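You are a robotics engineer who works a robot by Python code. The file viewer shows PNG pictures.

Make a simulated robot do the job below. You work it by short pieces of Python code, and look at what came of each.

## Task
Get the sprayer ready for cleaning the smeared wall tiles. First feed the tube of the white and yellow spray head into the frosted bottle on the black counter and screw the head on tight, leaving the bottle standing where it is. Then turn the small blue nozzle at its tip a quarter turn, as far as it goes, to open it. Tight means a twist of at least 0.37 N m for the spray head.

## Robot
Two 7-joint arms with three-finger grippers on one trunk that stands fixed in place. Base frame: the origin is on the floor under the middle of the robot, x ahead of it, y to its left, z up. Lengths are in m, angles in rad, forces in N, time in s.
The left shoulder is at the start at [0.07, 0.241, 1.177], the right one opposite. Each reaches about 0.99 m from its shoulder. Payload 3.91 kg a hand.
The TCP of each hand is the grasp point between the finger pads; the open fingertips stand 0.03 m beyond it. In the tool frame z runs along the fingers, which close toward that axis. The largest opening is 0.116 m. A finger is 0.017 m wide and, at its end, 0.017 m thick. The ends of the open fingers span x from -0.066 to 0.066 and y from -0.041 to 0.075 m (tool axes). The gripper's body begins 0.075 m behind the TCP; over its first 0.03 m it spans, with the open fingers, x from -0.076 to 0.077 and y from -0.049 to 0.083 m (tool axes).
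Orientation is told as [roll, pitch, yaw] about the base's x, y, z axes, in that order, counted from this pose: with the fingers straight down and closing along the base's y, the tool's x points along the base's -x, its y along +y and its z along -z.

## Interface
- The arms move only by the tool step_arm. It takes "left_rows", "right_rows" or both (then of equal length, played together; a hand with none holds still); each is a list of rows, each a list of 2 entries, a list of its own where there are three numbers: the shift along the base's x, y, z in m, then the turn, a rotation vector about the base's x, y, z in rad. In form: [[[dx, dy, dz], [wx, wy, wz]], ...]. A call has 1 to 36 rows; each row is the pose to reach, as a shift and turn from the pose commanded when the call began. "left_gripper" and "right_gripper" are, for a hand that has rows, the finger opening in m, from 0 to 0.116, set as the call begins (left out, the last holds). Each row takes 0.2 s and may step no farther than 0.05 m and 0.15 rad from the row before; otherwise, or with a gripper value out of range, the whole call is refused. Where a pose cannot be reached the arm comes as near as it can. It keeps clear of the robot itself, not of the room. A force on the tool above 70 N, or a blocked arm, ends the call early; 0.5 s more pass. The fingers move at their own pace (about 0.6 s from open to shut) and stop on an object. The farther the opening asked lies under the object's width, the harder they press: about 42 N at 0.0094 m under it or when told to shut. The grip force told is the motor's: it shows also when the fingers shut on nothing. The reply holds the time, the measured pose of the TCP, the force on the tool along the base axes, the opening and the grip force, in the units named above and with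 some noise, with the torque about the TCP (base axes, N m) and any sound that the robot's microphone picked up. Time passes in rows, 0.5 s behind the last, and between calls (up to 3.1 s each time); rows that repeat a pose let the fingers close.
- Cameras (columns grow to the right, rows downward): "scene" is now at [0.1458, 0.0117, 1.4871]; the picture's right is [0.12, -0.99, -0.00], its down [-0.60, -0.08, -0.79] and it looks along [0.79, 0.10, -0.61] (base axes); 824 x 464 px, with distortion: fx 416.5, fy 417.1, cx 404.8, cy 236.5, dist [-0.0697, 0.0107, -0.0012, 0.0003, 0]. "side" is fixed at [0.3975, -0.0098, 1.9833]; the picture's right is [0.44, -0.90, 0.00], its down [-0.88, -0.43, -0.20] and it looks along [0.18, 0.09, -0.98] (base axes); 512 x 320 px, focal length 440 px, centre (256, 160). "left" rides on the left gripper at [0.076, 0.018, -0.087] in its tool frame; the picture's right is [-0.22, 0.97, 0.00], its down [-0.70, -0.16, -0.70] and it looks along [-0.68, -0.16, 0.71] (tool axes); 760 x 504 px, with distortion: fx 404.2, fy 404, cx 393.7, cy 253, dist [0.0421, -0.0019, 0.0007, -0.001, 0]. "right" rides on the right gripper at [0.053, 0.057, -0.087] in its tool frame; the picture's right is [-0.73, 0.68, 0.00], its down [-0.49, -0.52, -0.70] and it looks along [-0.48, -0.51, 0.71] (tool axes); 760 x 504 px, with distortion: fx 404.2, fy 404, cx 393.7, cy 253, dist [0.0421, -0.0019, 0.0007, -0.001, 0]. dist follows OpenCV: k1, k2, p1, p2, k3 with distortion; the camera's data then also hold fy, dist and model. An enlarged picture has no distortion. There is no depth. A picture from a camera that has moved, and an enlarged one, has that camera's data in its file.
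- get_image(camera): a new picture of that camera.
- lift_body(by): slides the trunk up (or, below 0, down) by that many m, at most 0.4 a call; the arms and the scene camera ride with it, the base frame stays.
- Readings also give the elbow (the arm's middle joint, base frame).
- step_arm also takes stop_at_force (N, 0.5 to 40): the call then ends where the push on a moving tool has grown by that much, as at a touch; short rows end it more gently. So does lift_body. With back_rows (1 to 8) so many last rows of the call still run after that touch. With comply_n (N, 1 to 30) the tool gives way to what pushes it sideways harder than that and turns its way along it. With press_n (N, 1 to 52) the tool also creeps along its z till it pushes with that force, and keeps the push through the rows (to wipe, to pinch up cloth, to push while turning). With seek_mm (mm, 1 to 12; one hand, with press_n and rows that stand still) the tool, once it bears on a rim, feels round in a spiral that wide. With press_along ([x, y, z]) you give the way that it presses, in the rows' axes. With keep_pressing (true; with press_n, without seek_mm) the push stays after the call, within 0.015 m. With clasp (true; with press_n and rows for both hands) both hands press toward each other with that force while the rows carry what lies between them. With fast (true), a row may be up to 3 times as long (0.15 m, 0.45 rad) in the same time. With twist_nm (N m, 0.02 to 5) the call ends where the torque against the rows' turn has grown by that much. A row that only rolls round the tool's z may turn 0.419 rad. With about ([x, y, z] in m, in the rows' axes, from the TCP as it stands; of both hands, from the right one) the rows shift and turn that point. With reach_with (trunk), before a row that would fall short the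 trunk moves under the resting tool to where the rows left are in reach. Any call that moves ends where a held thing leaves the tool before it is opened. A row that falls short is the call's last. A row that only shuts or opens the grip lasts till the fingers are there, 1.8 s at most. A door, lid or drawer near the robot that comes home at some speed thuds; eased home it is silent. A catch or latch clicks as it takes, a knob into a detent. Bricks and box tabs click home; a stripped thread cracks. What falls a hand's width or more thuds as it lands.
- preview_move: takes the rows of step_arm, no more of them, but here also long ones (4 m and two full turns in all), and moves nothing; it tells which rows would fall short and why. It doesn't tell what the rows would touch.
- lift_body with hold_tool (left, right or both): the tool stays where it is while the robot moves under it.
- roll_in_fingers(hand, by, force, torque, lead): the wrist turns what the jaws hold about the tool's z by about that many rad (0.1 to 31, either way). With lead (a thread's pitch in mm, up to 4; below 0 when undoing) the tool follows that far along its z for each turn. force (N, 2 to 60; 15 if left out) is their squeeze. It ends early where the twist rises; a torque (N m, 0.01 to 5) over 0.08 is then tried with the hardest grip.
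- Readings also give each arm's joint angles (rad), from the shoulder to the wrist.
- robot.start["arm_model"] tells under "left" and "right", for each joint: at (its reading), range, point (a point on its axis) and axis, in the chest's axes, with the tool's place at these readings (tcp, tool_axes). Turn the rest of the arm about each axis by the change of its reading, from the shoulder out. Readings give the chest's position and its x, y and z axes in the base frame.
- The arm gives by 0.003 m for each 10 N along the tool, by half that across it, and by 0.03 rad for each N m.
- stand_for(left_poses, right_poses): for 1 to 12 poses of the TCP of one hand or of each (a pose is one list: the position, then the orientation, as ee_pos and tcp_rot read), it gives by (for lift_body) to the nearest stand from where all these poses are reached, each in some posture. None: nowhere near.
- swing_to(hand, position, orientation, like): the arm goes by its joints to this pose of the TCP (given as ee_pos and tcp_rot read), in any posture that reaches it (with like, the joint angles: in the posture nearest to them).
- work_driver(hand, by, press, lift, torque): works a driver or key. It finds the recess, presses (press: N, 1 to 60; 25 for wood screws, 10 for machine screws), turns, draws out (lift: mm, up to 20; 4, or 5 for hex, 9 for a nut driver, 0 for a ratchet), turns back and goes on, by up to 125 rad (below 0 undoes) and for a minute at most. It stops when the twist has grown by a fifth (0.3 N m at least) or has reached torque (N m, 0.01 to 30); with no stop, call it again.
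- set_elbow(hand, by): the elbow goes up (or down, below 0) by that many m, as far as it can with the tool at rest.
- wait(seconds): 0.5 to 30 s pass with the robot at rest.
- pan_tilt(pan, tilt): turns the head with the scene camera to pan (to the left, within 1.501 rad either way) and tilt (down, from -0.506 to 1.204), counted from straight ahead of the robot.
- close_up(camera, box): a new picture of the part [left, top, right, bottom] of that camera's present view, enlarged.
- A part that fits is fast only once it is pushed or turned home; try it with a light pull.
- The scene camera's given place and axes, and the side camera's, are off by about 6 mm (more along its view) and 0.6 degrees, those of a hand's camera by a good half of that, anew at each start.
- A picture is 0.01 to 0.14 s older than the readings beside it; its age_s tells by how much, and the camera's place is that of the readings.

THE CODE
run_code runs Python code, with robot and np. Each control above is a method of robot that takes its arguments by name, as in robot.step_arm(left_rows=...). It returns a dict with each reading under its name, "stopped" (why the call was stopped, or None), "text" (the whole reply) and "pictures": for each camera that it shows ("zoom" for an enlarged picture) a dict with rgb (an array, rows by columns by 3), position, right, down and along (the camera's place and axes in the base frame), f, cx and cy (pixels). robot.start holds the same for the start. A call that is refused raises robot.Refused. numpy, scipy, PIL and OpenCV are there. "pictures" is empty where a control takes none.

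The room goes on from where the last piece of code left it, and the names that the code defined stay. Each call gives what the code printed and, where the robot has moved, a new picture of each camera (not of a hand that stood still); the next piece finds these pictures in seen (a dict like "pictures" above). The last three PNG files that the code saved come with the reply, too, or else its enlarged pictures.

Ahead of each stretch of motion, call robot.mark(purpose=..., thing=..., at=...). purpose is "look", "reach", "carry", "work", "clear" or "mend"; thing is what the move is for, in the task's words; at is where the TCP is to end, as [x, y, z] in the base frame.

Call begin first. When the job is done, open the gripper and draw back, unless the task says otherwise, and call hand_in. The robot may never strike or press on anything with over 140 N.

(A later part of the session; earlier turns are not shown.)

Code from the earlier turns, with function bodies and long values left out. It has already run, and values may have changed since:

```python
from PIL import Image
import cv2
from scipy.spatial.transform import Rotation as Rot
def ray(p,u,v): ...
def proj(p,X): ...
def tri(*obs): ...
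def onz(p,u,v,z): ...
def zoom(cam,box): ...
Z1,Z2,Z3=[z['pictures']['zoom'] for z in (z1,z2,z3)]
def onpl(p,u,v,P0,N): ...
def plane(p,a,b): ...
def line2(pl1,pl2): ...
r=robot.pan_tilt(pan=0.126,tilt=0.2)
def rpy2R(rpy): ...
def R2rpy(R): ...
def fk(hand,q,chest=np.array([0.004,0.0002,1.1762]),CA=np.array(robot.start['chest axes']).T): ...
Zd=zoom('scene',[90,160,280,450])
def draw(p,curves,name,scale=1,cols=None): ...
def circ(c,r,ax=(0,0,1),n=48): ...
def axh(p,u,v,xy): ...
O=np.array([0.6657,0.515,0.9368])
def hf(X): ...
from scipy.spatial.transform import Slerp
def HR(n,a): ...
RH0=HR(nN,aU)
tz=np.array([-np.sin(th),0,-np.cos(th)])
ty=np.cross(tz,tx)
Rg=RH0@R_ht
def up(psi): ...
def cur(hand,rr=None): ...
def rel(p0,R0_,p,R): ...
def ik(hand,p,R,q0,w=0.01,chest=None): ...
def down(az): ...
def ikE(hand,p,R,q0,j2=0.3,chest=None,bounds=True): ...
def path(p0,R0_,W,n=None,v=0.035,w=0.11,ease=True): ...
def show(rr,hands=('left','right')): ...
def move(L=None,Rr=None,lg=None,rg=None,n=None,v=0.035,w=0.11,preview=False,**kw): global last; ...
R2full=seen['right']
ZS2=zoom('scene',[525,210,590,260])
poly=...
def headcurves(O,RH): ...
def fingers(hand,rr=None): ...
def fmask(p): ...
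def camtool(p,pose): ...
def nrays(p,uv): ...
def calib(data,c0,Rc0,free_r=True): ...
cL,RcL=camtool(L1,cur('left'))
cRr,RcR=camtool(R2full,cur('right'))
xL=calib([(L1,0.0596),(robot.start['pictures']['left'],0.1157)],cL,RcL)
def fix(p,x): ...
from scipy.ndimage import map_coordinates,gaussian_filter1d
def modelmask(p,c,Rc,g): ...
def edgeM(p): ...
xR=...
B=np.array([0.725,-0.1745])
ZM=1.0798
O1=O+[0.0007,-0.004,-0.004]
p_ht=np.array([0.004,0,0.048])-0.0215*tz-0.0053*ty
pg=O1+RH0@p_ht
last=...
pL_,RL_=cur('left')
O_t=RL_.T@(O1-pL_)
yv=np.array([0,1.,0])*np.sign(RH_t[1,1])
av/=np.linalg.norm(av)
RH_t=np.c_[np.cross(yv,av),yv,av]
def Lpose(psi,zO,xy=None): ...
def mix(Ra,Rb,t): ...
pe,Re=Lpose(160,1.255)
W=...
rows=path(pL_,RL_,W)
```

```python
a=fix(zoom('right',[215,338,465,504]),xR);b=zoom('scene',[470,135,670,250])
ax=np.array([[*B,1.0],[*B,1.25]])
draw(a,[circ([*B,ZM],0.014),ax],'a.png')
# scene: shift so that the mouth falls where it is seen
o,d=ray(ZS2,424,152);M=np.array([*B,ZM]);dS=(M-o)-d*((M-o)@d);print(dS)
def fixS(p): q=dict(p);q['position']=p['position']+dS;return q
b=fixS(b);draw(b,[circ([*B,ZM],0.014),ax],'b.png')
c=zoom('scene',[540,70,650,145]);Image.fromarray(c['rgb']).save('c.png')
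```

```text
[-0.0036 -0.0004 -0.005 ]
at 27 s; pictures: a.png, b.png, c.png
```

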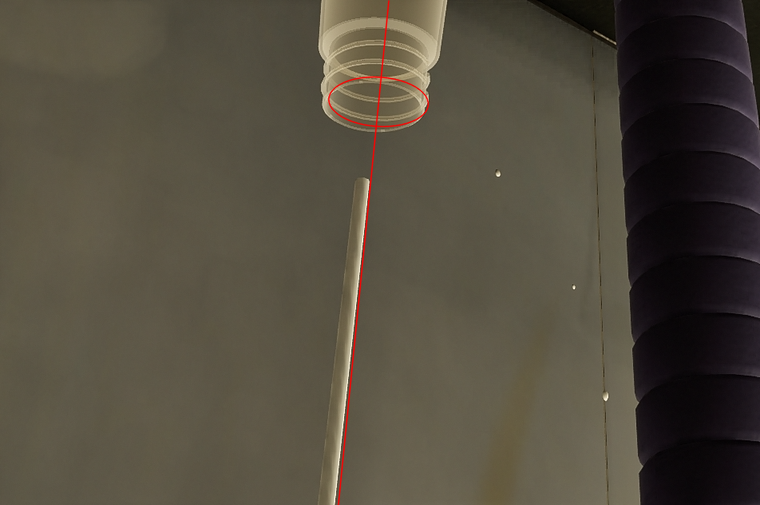

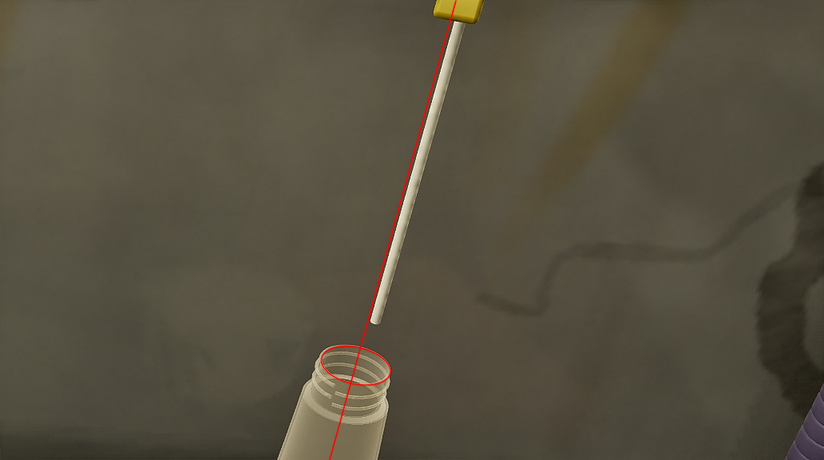

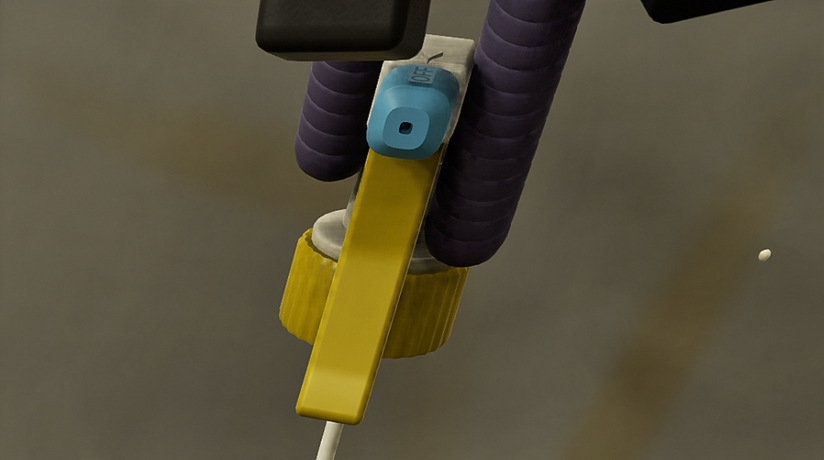

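```python
print('tip',tri((a,362,180),(b,375,321)))
robot.mark(purpose='carry',thing='tube of the spray head into the frosted bottle',at=Lpose(172,1.068)[0].tolist())
W=[Lpose(160+12*t,1.253+(1.088-1.253)*t) for t in (0.25,0.5,0.75,1)]
move(L=W,v=0.02)
a=fix(zoom('right',[240,335,440,468]),xR);b=fixS(zoom('scene',[505,180,625,250]))
draw(a,[circ([*B,ZM],0.014),ax],'a.png');draw(b,[circ([*B,ZM],0.014),ax],'b.png')
p,R=cur('left');print(p+R@O_t,R@RH_t)
```

```text
tip (array([ 0.7246, -0.1774,  1.1034]), array([0.0005, 0.0005]))
t 30.6 stopped None
left [0.7096, -0.1777, 1.1553] [0.004, -0.497, -0.14] F [-0.6, 0.4, -0.1] T [0.0, 0.03, -0.04] gap 0.0255 grip 41.8 
   q [2.37, -0.269, 0.787, 1.066, -0.44, -1.164, 1.169] elbow [0.3296, 0.1218, 1.4124]
left joints allow a turn about the tool's z of: [4.538, -0.175]
chest position: [0.0053, -0.0018, 1.1755]
[ 0.7259 -0.1743  1.0894] [[-0.9904 -0.1377 -0.0091]
 [ 0.1377 -0.9905 -0.0023]
 [-0.0087 -0.0035  1.    ]]
at 31 s; pictures: scene, left, side, a.png, b.png
```

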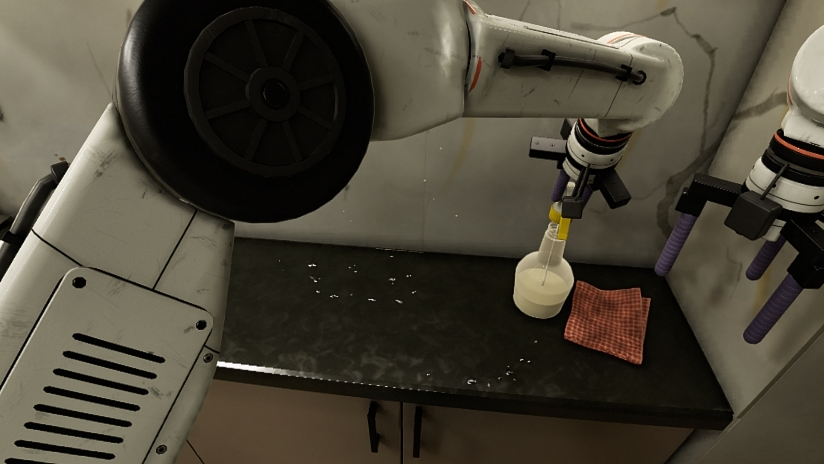

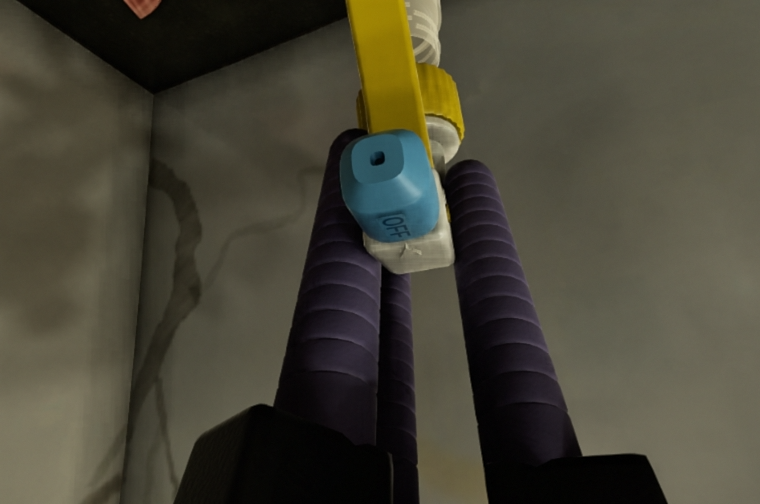

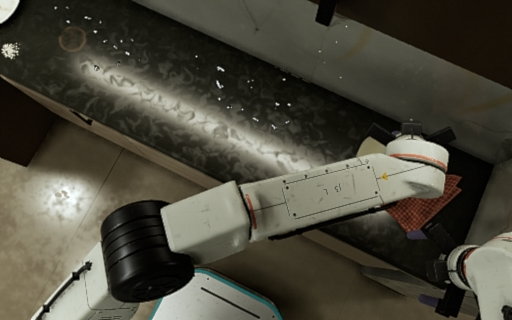

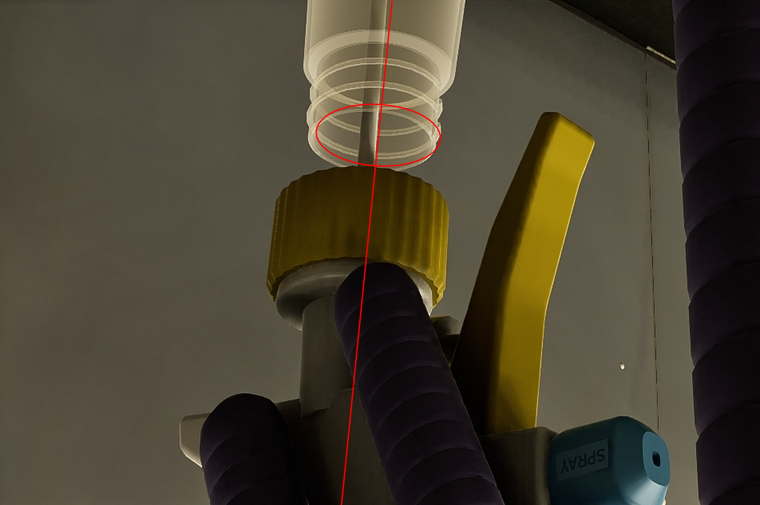

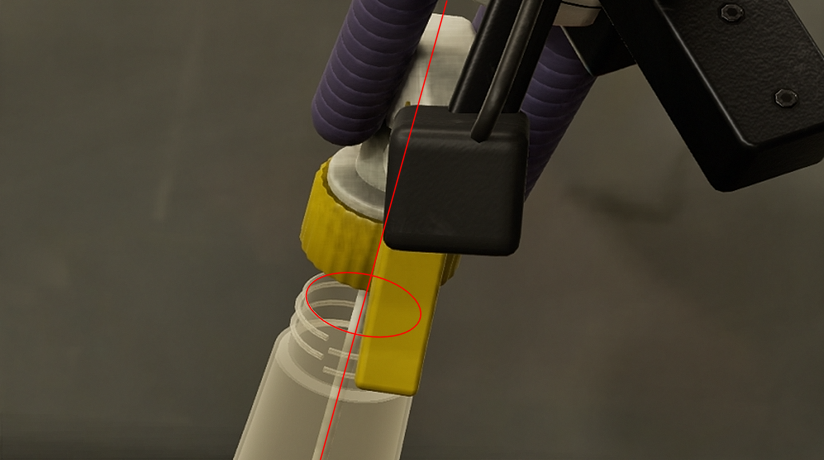

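```python
p,R=cur('left');Onow=p+R@O_t
BL=Onow[:2]+[0.0003,0.0011]
W=[Lpose(172,Onow[2]-0.007,BL),Lpose(172,Onow[2]-0.031,BL)]
robot.mark(purpose='carry',thing='spray head onto the neck of the frosted bottle',at=Lpose(172,1.068)[0].tolist())
move(L=W,v=0.0025,stop_at_force=4)
def lookneck():
    global a,b
    a=fix(zoom('right',[240,335,440,468]),xR);b=fixS(zoom('scene',[505,190,625,260]))
    draw(a,[circ([*B,ZM],0.014),ax],'a.png');draw(b,[circ([*B,ZM],0.014),ax],'b.png')
lookneck()
p,R=cur('left');print(p+R@O_t,R@RH_t)
```

```text
t 34.0 stopped stopped in row 15 (left hand): the force on the tool changed by as much as was asked; the commanded pose now lies on the row's line, as far along as the tool got
left [0.7119, -0.1759, 1.1308] [-0.006, -0.485, -0.139] F [0.7, -1.2, 0.8] T [0.01, 0.01, -0.04] gap 0.0255 grip 42.0 
   q [2.34, -0.262, 0.785, 1.094, -0.478, -1.122, 1.18] elbow [0.3402, 0.1226, 1.4026]
left joints allow a turn about the tool's z of: [4.538, -0.175]
chest position: [0.0053, -0.0019, 1.1753]
stopped in row 15 (left hand): the force on the tool changed by as much as was asked; the commanded pose now lies on the row's line, as far along as the tool got
[ 0.7274 -0.173   1.0646] [[-0.99   -0.1413  0.004 ]
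 [ 0.1413 -0.9899  0.0048]
 [ 0.0033  0.0053  1.    ]]
at 34 s; pictures: scene, left, side, a.png, b.png
```

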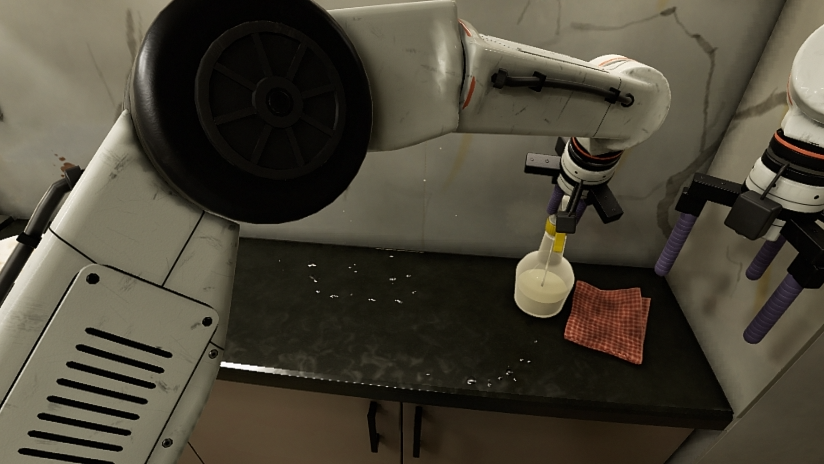

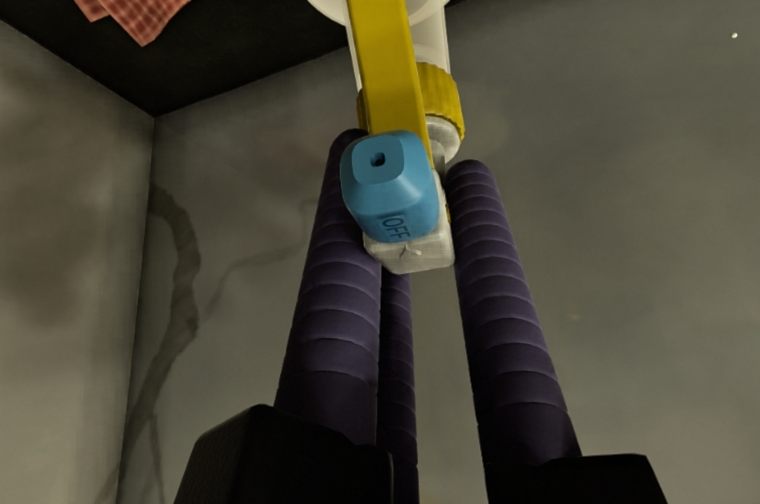

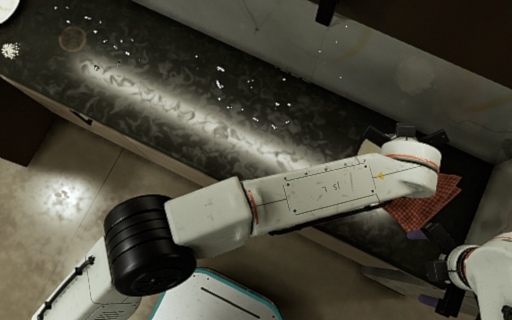

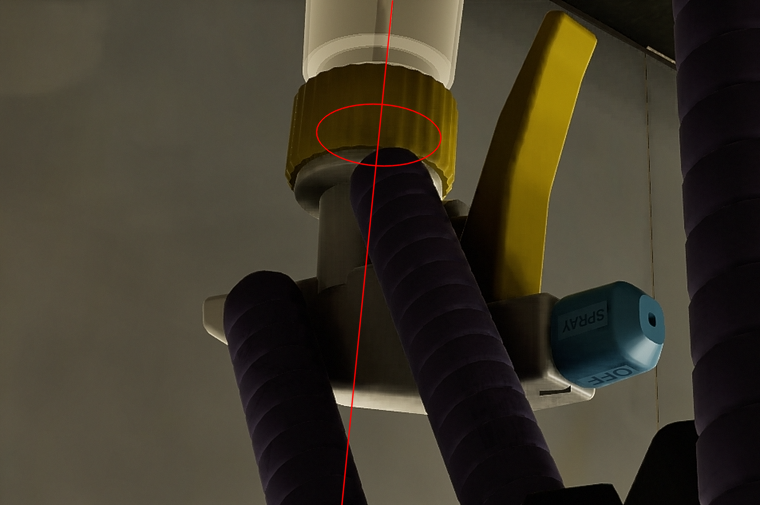

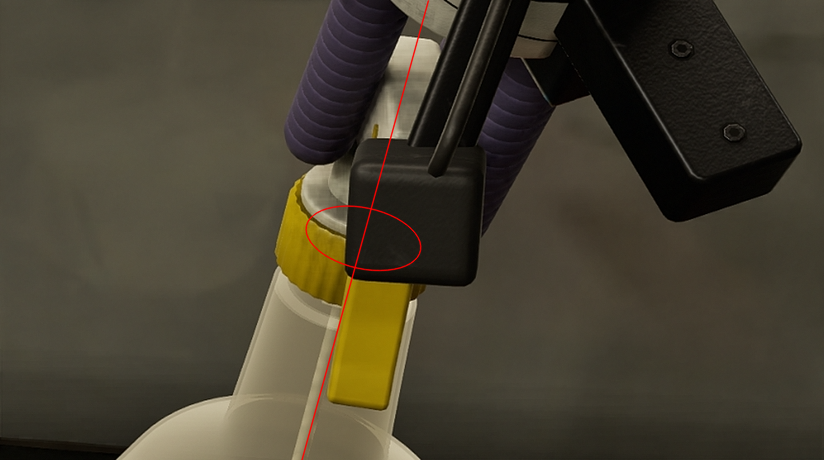

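```python
prof=[(0.046,0.9),(0.0515,0.972),(0.021,1.008),(0.0175,1.062)]
def bottlecurves(xy=None): xy=B if xy is None else xy;return [circ([*xy,z],rr) for rr,z in prof]+[np.array([[*xy,0.9],[*xy,1.2]])]
a=fix(zoom('right',[180,190,520,416]),xR);b=zoom('scene',[475,210,615,330])
draw(a,bottlecurves(),'a.png')
Image.fromarray(np.vstack([Z2['rgb'],b['rgb']])).save('b.png')
g=robot.get_image(camera='right')['pictures']['right']
Image.fromarray(cv2.resize(np.hstack([R2full['rgb'][190:440,280:420],g['rgb'][190:440,280:420]]),None,fx=4,fy=4,interpolation=cv2.INTER_CUBIC)).save('c.png')
```

```text
at 38 s; pictures: a.png, b.png, c.png
```

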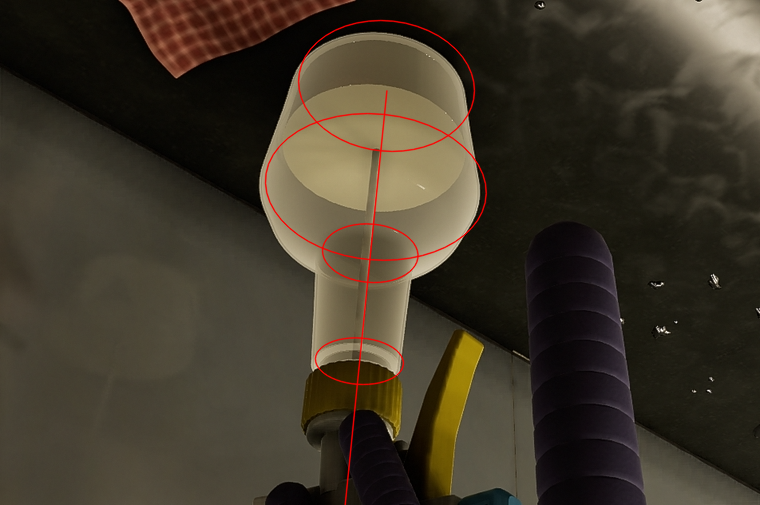

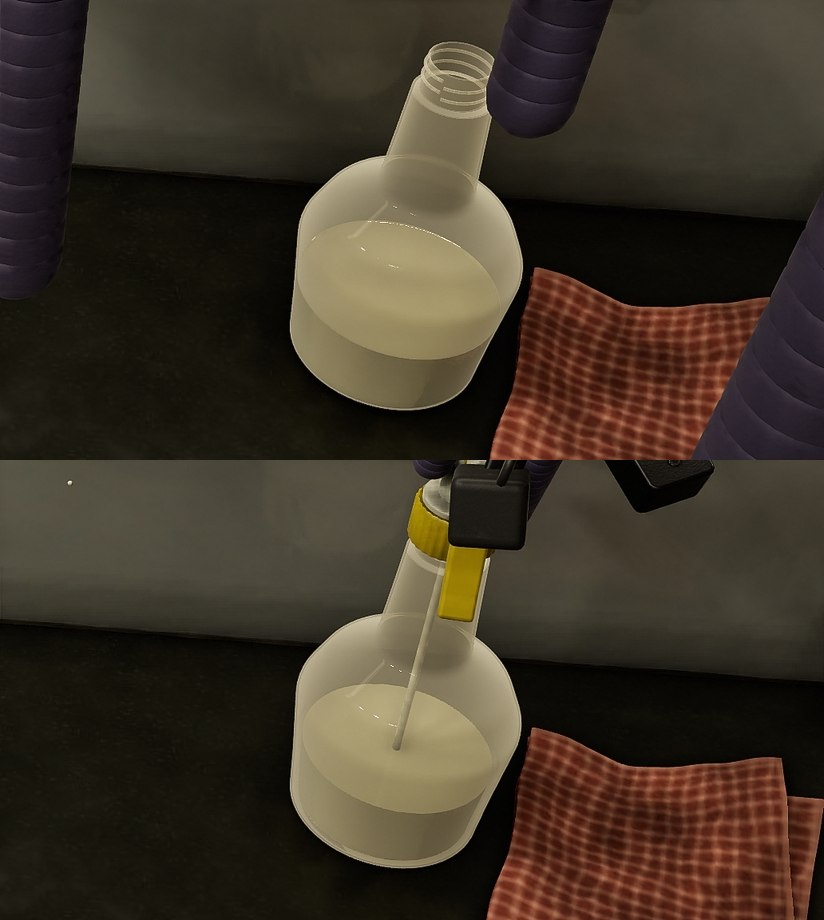

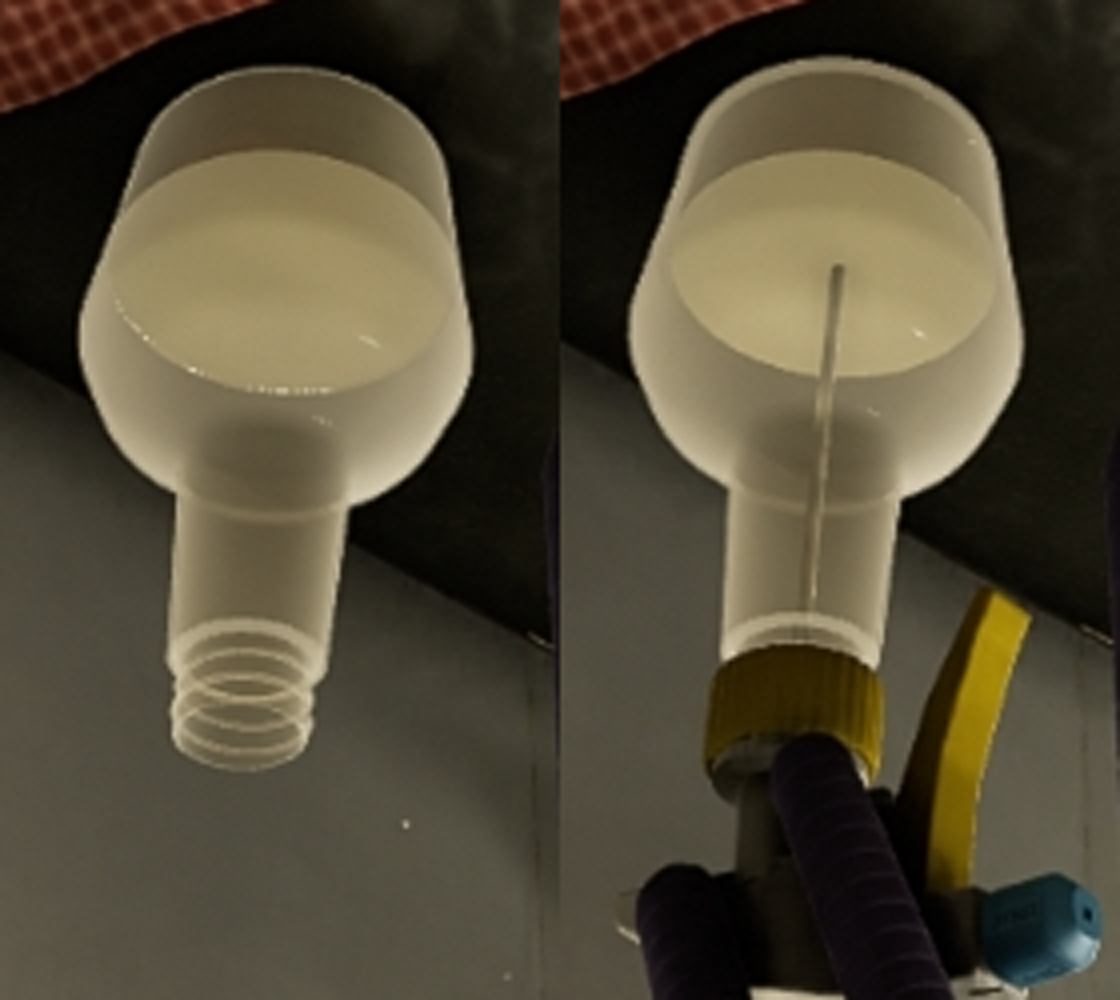

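```python
a=fix(zoom('right',[230,195,470,355]),xR)
im=cv2.GaussianBlur(a['rgb'].astype(np.float32).mean(2),(0,0),1.0)
def silhouette(p,xy,prof,search=14):
    zz=np.arange(prof[0][1],prof[-1][1],0.002);rr=np.interp(zz,[q[1] for q in prof],[q[0] for q in prof])
    m=np.zeros(p['rgb'].shape[:2],np.uint8)
    for z,r_ in zip(zz,rr): cv2.fillPoly(m,[np.round(proj(p,circ([*xy,z],r_))).astype(np.int32)],1)
    c=max(cv2.findContours(m,cv2.RETR_EXTERNAL,cv2.CHAIN_APPROX_NONE)[0],key=len)[:,0,:].astype(float)
    s=gaussian_filter1d(c,3,axis=0,mode='wrap');t=np.roll(s,-1,0)-np.roll(s,1,0);t/=np.linalg.norm(t,axis=1)[:,None]+1e-9;nn=np.c_[t[:,1],-t[:,0]]
    im=cv2.GaussianBlur(p['rgb'].astype(np.float32).mean(2),(0,0),0.8);out=[]
    for a_,b_ in zip(s[::5],nn[::5]):
        if a_[1]<10 or a_[1]>m.shape[0]-15: continue
        k=np.arange(-search,search+.01,.25);q=a_+k[:,None]*b_
        if m[int(np.clip(q[-1,1],0,m.shape[0]-1)),int(q[-1,0])]==0: q=q[::-1]
        v=map_coordinates(im,[q[:,1],q[:,0]],order=1);out.append(q[np.argmax(gaussian_filter1d(np.gradient(v),2))])
    return np.array(out)
prof=[(0.044,0.902),(0.0515,0.972),(0.04,0.995),(0.021,1.01),(0.0175,1.06)]
sp=silhouette(a,B+[0.002,-0.0015],prof)
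import matplotlib;matplotlib.use('Agg');import matplotlib.pyplot as plt
fig,axs=plt.subplots(1,2,figsize=(14,8));axs[0].imshow(a['rgb']);axs[0].plot(*sp.T,'r.',ms=2)
zz=np.arange(0.89,1.07,0.001);c0=B+[0.002,-0.0015]
for u,v in sp:
    o,d=ray(a,u,v);X=o+((zz-o[2])/d[2])[:,None]*d;axs[1].plot(np.linalg.norm(X[:,:2]-c0,axis=1),zz,'r' if u<375 else 'b',lw=0.4)
axs[1].set_xlim(0,0.07);axs[1].set_aspect('equal');axs[1].grid();plt.tight_layout();plt.savefig('a.png');plt.close()
```

```text
Traceback (most recent call last):
  File "code25", line 19, in <module>
    import matplotlib;matplotlib.use('Agg');import matplotlib.pyplot as plt
    ^^^^^^^^^^^^^^^^^
ModuleNotFoundError: No module named 'matplotlib'
at 41 s; pictures: 058_zoom.png
```

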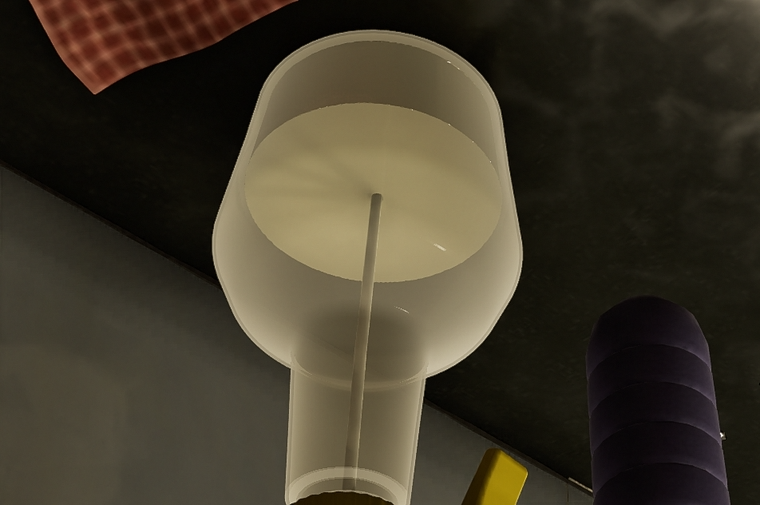

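```python
zz=np.arange(0.895,1.03,0.005);c0=B+[0.002,-0.0015];E={0:[],1:[]}
for u,v in sp:
    if v>370 or v<60: continue
    o,d=ray(a,u,v);X=o+((zz-o[2])/d[2])[:,None]*d;E[int(u>370)].append(np.linalg.norm(X[:,:2]-c0,axis=1))
print(np.c_[zz,np.sort(E[0],0)[1],np.sort(E[1],0)[1]])
im=a['rgb'].copy()
for q in sp: cv2.circle(im,tuple(np.round(q).astype(int)),1,(0,255,0),-1)
aa=dict(a);aa['rgb']=im
draw(aa,[circ([*c0,z],r_) for r_,z in [(0.043,0.905),(0.0515,0.975),(0.04,0.999),(0.021,1.01)]],'a.png',2)
```

```text
[[0.895  0.0431 0.0383]
 [0.9    0.0439 0.0405]
 [0.905  0.0451 0.043 ]
 [0.91   0.0465 0.0444]
 [0.915  0.0468 0.0449]
 [0.92   0.0472 0.0454]
 [0.925  0.0476 0.0458]
 [0.93   0.0479 0.0464]
 [0.935  0.0483 0.0469]
 [0.94   0.0488 0.0474]
 [0.945  0.0492 0.0481]
 [0.95   0.0498 0.0487]
 [0.955  0.0502 0.0494]
 [0.96   0.0506 0.05  ]
 [0.965  0.0511 0.0506]
 [0.97   0.0515 0.0512]
 [0.975  0.0514 0.0506]
 [0.98   0.0494 0.0486]
 [0.985  0.047  0.0463]
 [0.99   0.0446 0.0441]
 [0.995  0.0411 0.0405]
 [1.     0.0357 0.0363]
 [1.005  0.0306 0.0328]
 [1.01   0.0264 0.0305]
 [1.015  0.0235 0.0295]
 [1.02   0.0224 0.0301]
 [1.025  0.0233 0.0321]]
at 41 s; pictures: a.png
```

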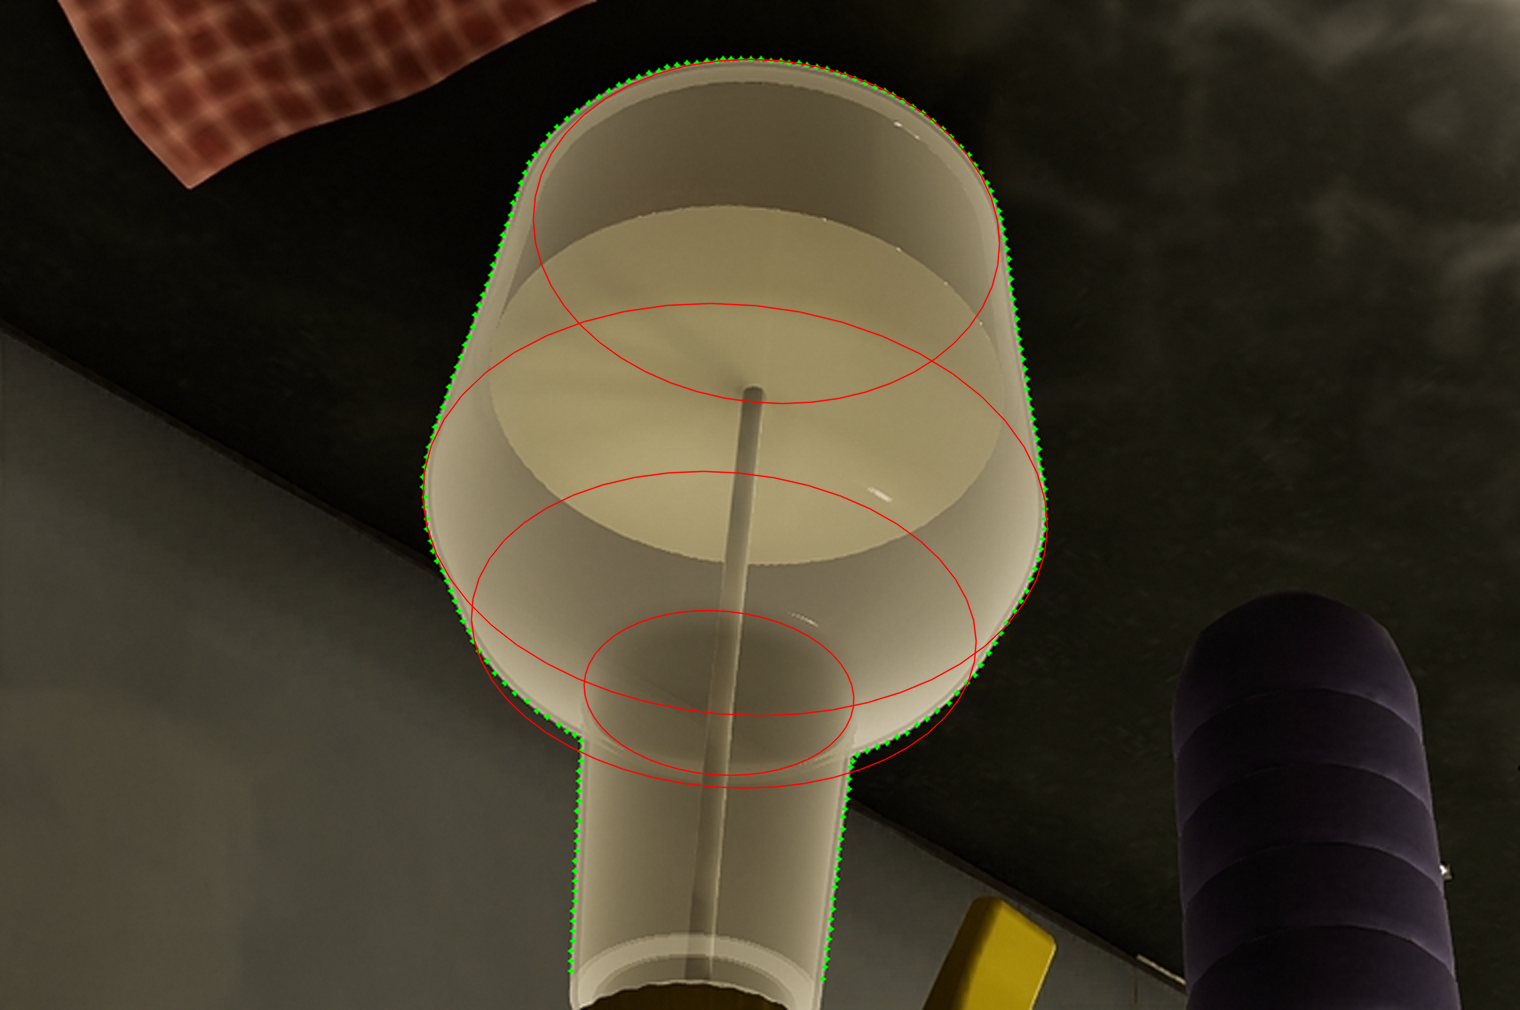

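```python
p,R=cur('left',r)
draw(fixS(Zd),[circ(p+R@[0,0,z],rr) for rr,z in [(0.036,-0.075),(0.036,-0.11),(0.036,-0.14)]]+[np.array([c]) for c in fingers('left',r)]+[np.array([p+R@[0,y,z] for y,z in [(0.036,-0.097),(0.083,-0.097),(0.083,-0.115),(0.036,-0.115)]])],'a.png',2)
a=fix(zoom('right',[240,320,440,453]),xR)
p,R=cur('left');Oh=p+R@O_t;RH=R@RH_t
Oh2=np.array([*(B+[0.0008,-0.0008]),Oh[2]])
draw(a,headcurves(Oh2,RH)+[np.array([Oh2+RH@[0.0605,s,0.008]]) for s in(-.007,.007)],'b.png',2)
```

```text
at 44 s; pictures: a.png, b.png
```

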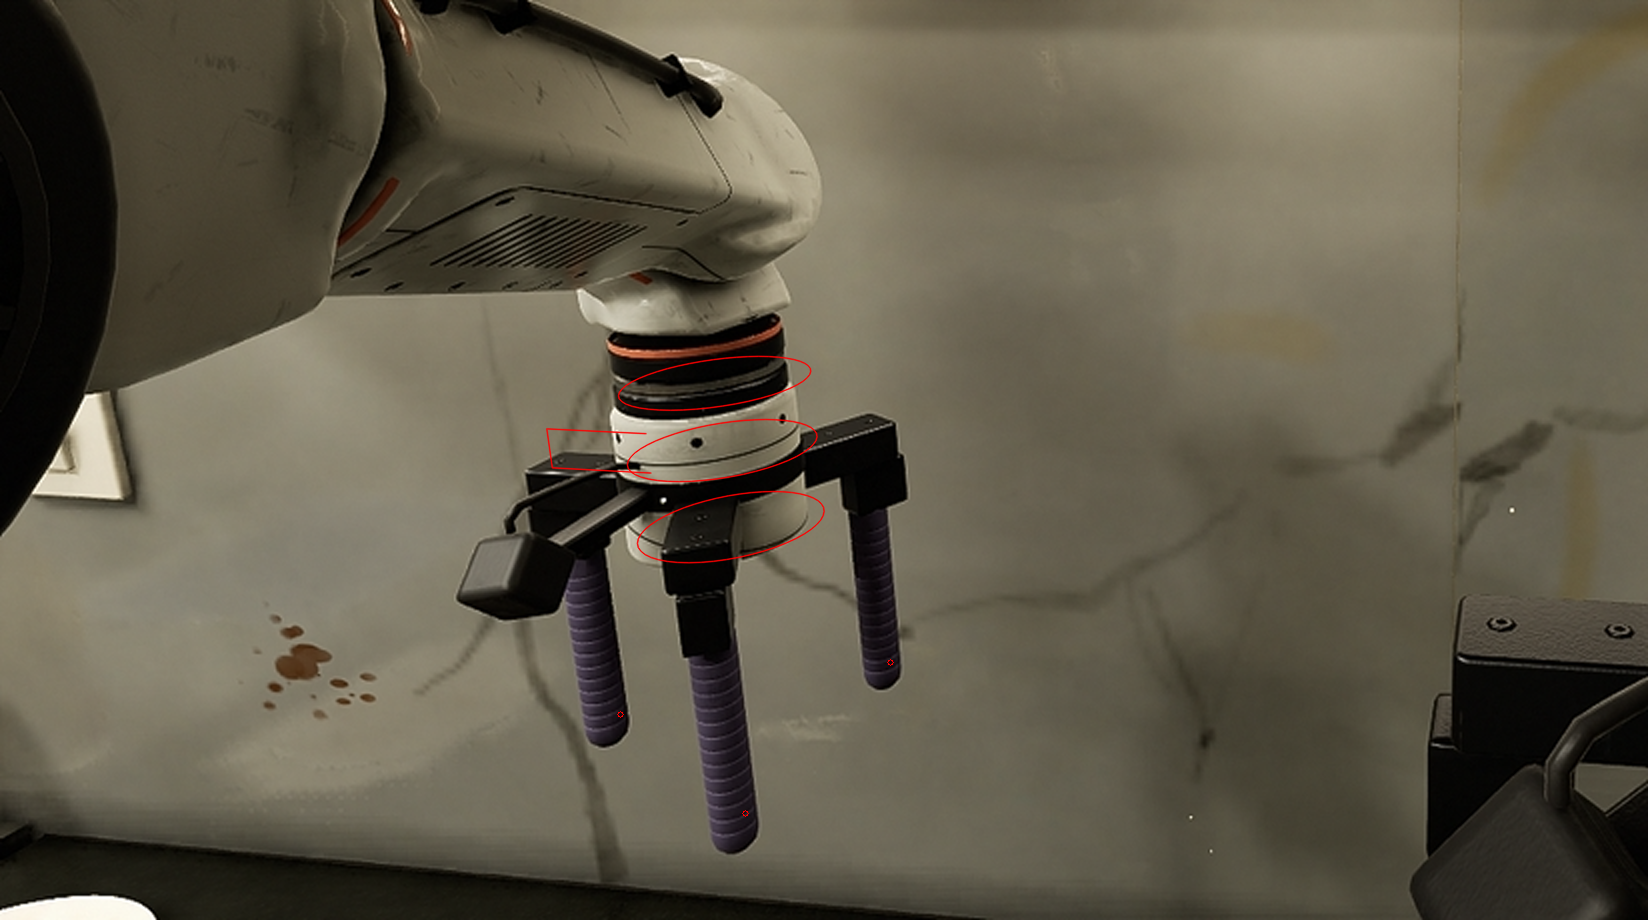

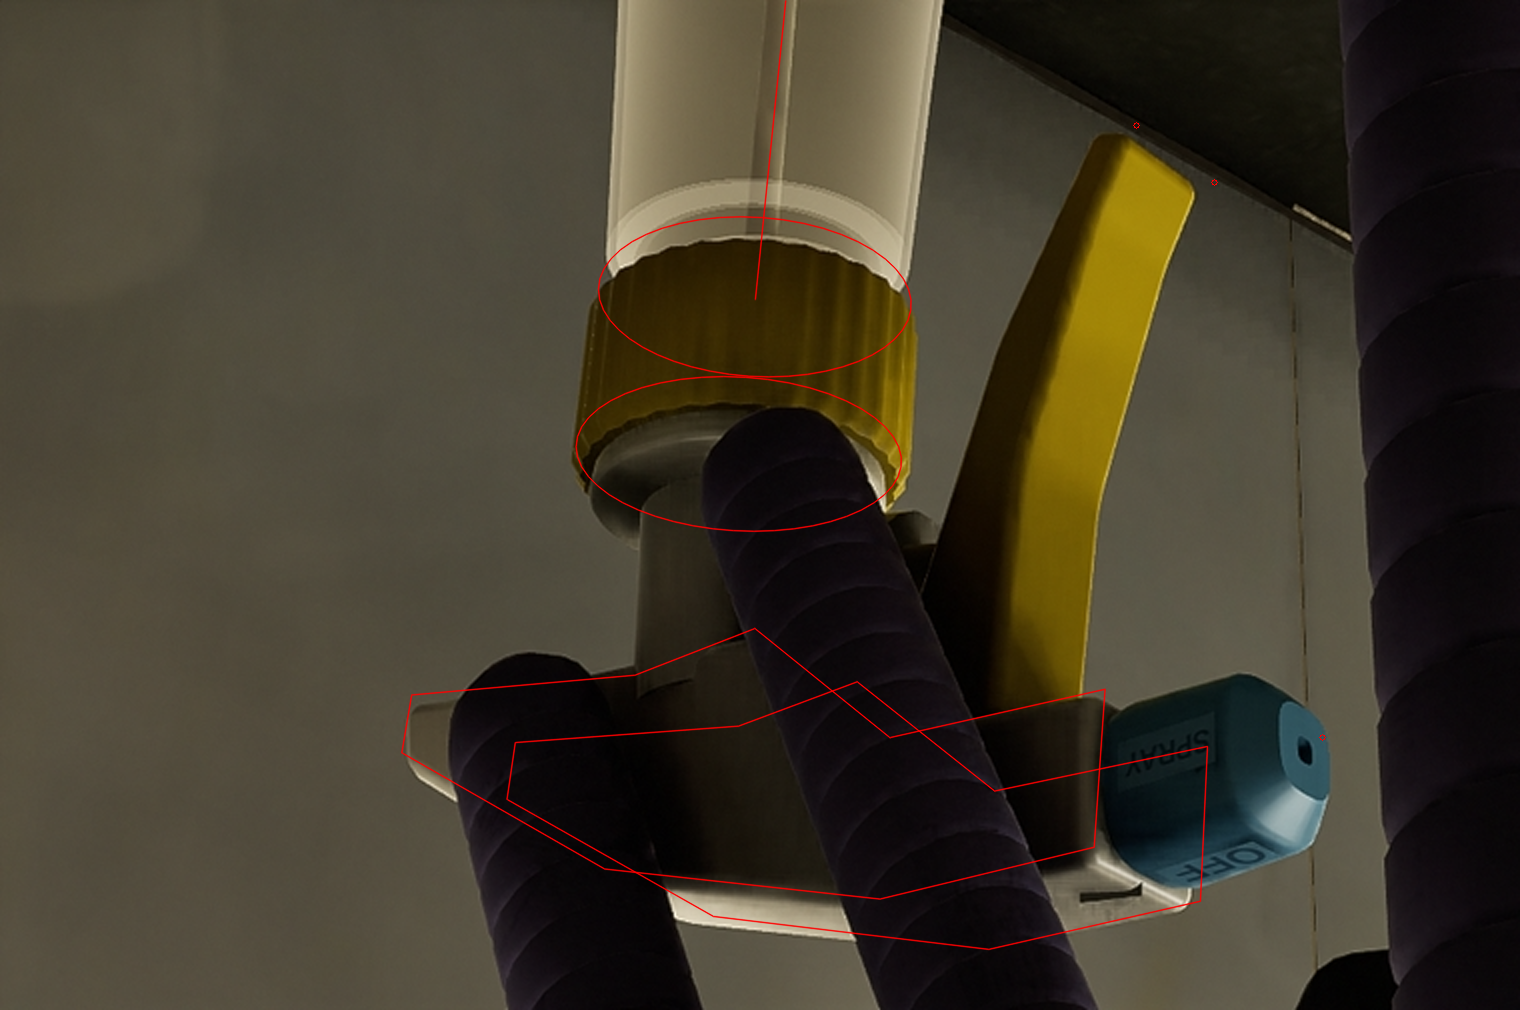

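```python
B1=B+[0.0015,-0.0012]
def holdpose(xy,azu=120,al=43,zp=0.987,delta=0.0):
    u=np.array([np.cos(np.radians(azu)),np.sin(np.radians(azu)),0]);k=np.array([0,0,1.]);al=np.radians(al)
    z=-(np.cos(al)*u+np.sin(al)*k);y=np.sin(al)*u-np.cos(al)*k;R=np.c_[np.cross(y,z),y,z]
    return np.array([*xy,zp])-delta*u-R@[0,-0.03325,0.0215],R
ph,Rh=holdpose(B1);print(ph,Rh)
prof=np.array([(0.0445,0.90),(0.0514,0.973),(0.0443,0.990),(0.041,0.995),(0.021,1.008),(0.0175,1.062),(0.019,1.065),(0.019,1.095)])
def objpts(xy,psi,zO):
    P=[circ([*xy,z],np.interp(z,prof[:,1],prof[:,0]),n=72) for z in np.arange(0.9,1.095,0.002)]
    RH=up(psi);Oh=np.array([*xy,zO]);pl=[(0.076,0.066),(0.076,0.083)]+poly[1:-1]+[(0.04,0.035),(0.053,0.008),(0.059,0.008),(0.049,0.04),(0.049,0.066),(0.076,0.066)]
    for p1,p2 in zip(pl,pl[1:]):
        for t in np.linspace(0,1,12):
            n_,a_=np.array(p1)*(1-t)+np.array(p2)*t;P.append(np.array([Oh+RH@[n_,s,a_] for s in (-.008,0,.008)]))
    return np.vstack(P)
def clear(hand,p,R,gap,X):
    Y=(X-p)@R;rf=gap/2+0.0085;out={}
    def seg(a,b,rad):
        a=np.array(a);d=np.array(b)-a;t=np.clip((Y-a)@d/(d@d),0,1);return np.linalg.norm(Y-a-t[:,None]*d,axis=1).min()-rad
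    A=np.radians([90,210,330])
    f=[seg([rf*np.cos(a),rf*np.sin(a),0.0215],[rf*np.cos(a),rf*np.sin(a),-0.07],0.0085) for a in A]
    c=min(seg([rf*np.cos(a),rf*np.sin(a),-0.066],[rf*np.cos(a),rf*np.sin(a),-0.085],0.016) for a in A)
    rl=min(seg([0,0,-0.092],[0.075*np.cos(a),0.075*np.sin(a),-0.092],0.016) for a in A)
    body=np.hypot(np.maximum(np.hypot(Y[:,0],Y[:,1])-0.036,0),np.maximum(Y[:,2]+0.075,0)).min()
    cc=(cL if hand=='left' else cRr);cam=seg(cc,cc*[1.2,1.2,1.17],0.022)
    return np.array(f+[c,rl,body,cam])
X=objpts(B1,172,1.0666)
p,R=cur('left')
W=[(p-0.06*R[:,2],R),(np.array([0.668,-0.10,1.195]),mix(R,Rh,0.3)),(np.array([0.668,-0.06,1.10]),mix(R,Rh,0.85)),(ph-0.05*Rh[:,2],Rh)]
rows=path(p,R,W)
for d,w in [([0,0,0],[0,0,0])]+rows:
    Rn=Rot.from_rotvec(w).as_matrix()@R;print(p+d,clear('left',p+d,Rn,0.116,X))
print(clear('left',ph,Rh,0.116,X),clear('left',ph,Rh,0.11,X),np.min([clear('left',ph,Rh,0.11,objpts(B1,s,1.058)) for s in range(0,360,10)],0))
move(L=W+[(ph,Rh)],preview=True)
```

```text
[ 0.7073 -0.1424  0.9773] [[-0.866  -0.341   0.3657]
 [-0.5     0.5906 -0.6334]
 [ 0.     -0.7314 -0.682 ]]
[ 0.7119 -0.1759  1.1308] [0.04   0.0274 0.0191 0.0202 0.0339 0.0312 0.0304]
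[ 0.7053 -0.1757  1.1445] [0.0465 0.0338 0.0198 0.0309 0.0486 0.046  0.0426]
[ 0.6926 -0.1742  1.1706] [0.047  0.0469 0.0202 0.0556 0.077  0.0747 0.0687]
[ 0.6818 -0.169   1.1859] [0.0523 0.0549 0.0201 0.0732 0.0954 0.0932 0.0879]
[ 0.6741 -0.1441  1.1914] [0.073  0.0545 0.0136 0.0832 0.1062 0.1048 0.1039]
[ 0.669  -0.1126  1.1945] [0.1    0.0598 0.0215 0.0944 0.1188 0.1181 0.1231]
[ 0.668  -0.0955  1.1942] [0.1129 0.069  0.0273 0.1019 0.1271 0.127  0.1331]
[ 0.668  -0.0842  1.1852] [0.12   0.0722 0.029  0.1019 0.1273 0.1278 0.1352]
[ 0.668  -0.0744  1.1684] [0.1258 0.0736 0.0306 0.0976 0.1226 0.124  0.1342]
[ 0.668  -0.0667  1.1466] [0.1305 0.0768 0.033  0.0918 0.1158 0.1189 0.1325]
[ 0.668  -0.0617  1.1226] [0.1299 0.0827 0.0369 0.0872 0.1093 0.1152 0.1316]
[ 0.668  -0.06    1.0992] [0.122  0.0802 0.0444 0.0847 0.1043 0.1139 0.1316]
[ 0.6713 -0.0672  1.0744] [0.103  0.0736 0.0358 0.0764 0.0926 0.1059 0.1242]
[ 0.6788 -0.0848  1.0458] [0.0754 0.0602 0.0259 0.0605 0.0741 0.0909 0.1114]
[ 0.6858 -0.1021  1.0226] [0.0555 0.0419 0.0284 0.0537 0.0596 0.0802 0.1003]
[ 0.689  -0.1108  1.0114] [0.0468 0.0295 0.0295 0.0444 0.0554 0.0707 0.0932]
[0.0136 0.0026 0.0026 0.0225 0.0285 0.0443 0.0731] [ 0.0114 -0.0001 -0.0001  0.0229  0.0285  0.0443  0.0731] [ 0.0114 -0.0001 -0.0001  0.0169  0.0239  0.0145  0.0673]
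PREVIEW 16 every row is in reach
at 47 s; pictures: scene, side
```

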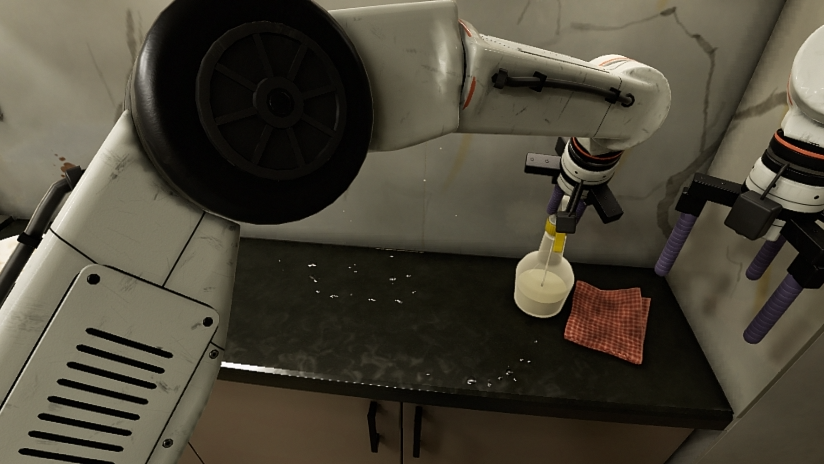

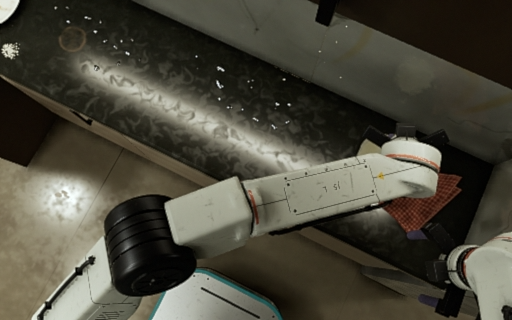

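```python
W=[(p-0.068*R[:,2],R),(np.array([0.667,-0.10,1.203]),mix(R,Rh,0.3)),(np.array([0.668,-0.06,1.10]),mix(R,Rh,0.85)),(ph-0.045*Rh[:,2],Rh)]
robot.mark(purpose='clear',thing='spray head, seated on the bottle',at=W[0][0].tolist())
last=robot.step_arm(left_rows=[[[0,0,0],[0,0,0]]],left_gripper=0.116);show(last,['left'])
a=fix(zoom('right',[240,320,440,453]),xR);draw(a,headcurves(Oh2,RH),'a.png')
def bluec(p):
    im=p['rgb'].astype(int);m=(im[...,2]-im[...,0]>18)&(im[...,1]-im[...,0]>10);v,u=np.nonzero(m);return np.array([u.mean(),v.mean()]),len(u)
c,nn_=bluec(a);print(c,nn_)
if last['left_finger_gap']>0.11 and np.linalg.norm(c-[610,390])<25:
    robot.mark(purpose='reach',thing='frosted bottle (to hold it)',at=ph.tolist())
    move(L=W)
```

```text
t 48.7 stopped None
left [0.7124, -0.1758, 1.1303] [-0.008, -0.481, -0.136] F [0.2, 0.2, 0.8] T [0.01, 0.02, 0.0] gap 0.1153 grip 0.0 
   q [2.337, -0.264, 0.785, 1.089, -0.475, -1.126, 1.176] elbow [0.3374, 0.1238, 1.402]
left joints allow a turn about the tool's z of: [4.538, -0.175]
chest position: [0.0053, -0.0017, 1.1753]
[553.9186 418.7695] 885
at 49 s; pictures: scene, left, side, a.png
```

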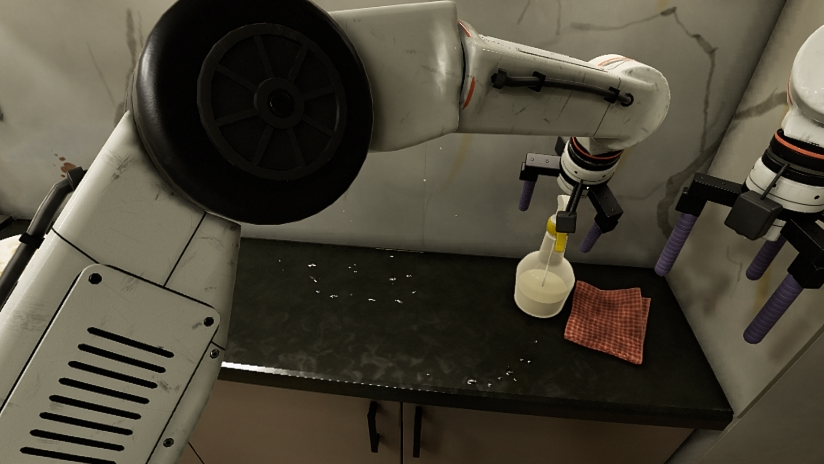

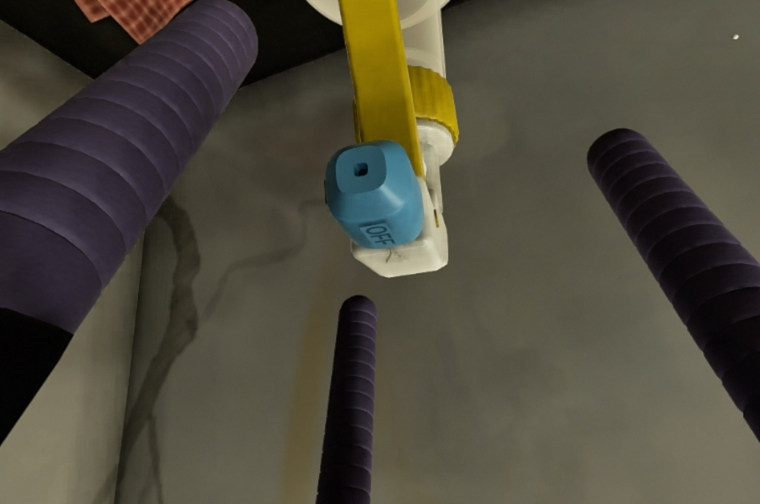

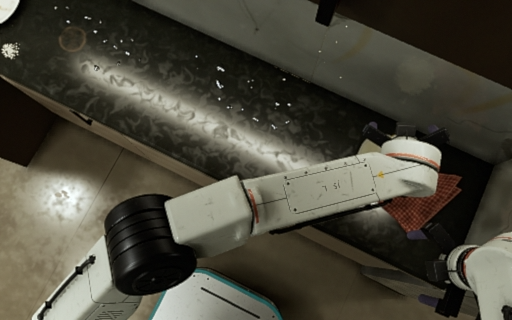

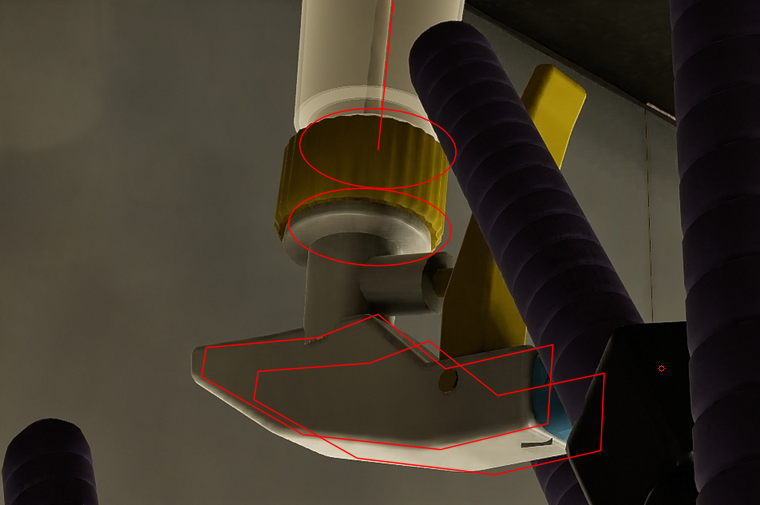

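```python
ZLn=fix(zoom('left',[270,100,500,290]),xL);ZRa=a
B1=B+[0.003,-0.002];ph,Rh=holdpose(B1);W[-1]=(ph-0.045*Rh[:,2],Rh)
robot.mark(purpose='reach',thing='frosted bottle (to hold it)',at=ph.tolist())
move(L=W)
ZRh=fix(zoom('right',[240,320,440,453]),xR);ZSh=fixS(zoom('scene',[495,180,625,255]))
draw(ZRh,headcurves(np.array([*B1,1.0666]),up(172)),'a.png');draw(ZSh,headcurves(np.array([*B1,1.0666]),up(172)),'b.png')
L2=fix(last['pictures']['left'],xL) if 'left' in last['pictures'] else fix(robot.get_image(camera='left')['pictures']['left'],xL)
def bottlecurves(xy): return [circ([*xy,z],rr) for rr,z in prof[[0,1,4,5]]]+[np.array([[*xy,0.9],[*xy,1.07]])]
draw(L2,bottlecurves(B1),'c.png',2)
```

```text
t 55.5 stopped None
left [0.6908, -0.1142, 1.0117] [-0.814, -0.002, 0.525] F [0.4, -0.2, -0.1] T [-0.04, 0.02, -0.02] gap 0.1153 grip 0.1 
   q [2.168, 0.192, 0.756, 1.611, -0.463, -0.213, 1.194] elbow [0.3848, 0.2905, 1.3635]
left joints allow a turn about the tool's z of: [4.887, -3.142]
chest position: [0.0042, -0.0019, 1.1758]
at 56 s; pictures: scene, left, side, a.png, b.png, c.png
```

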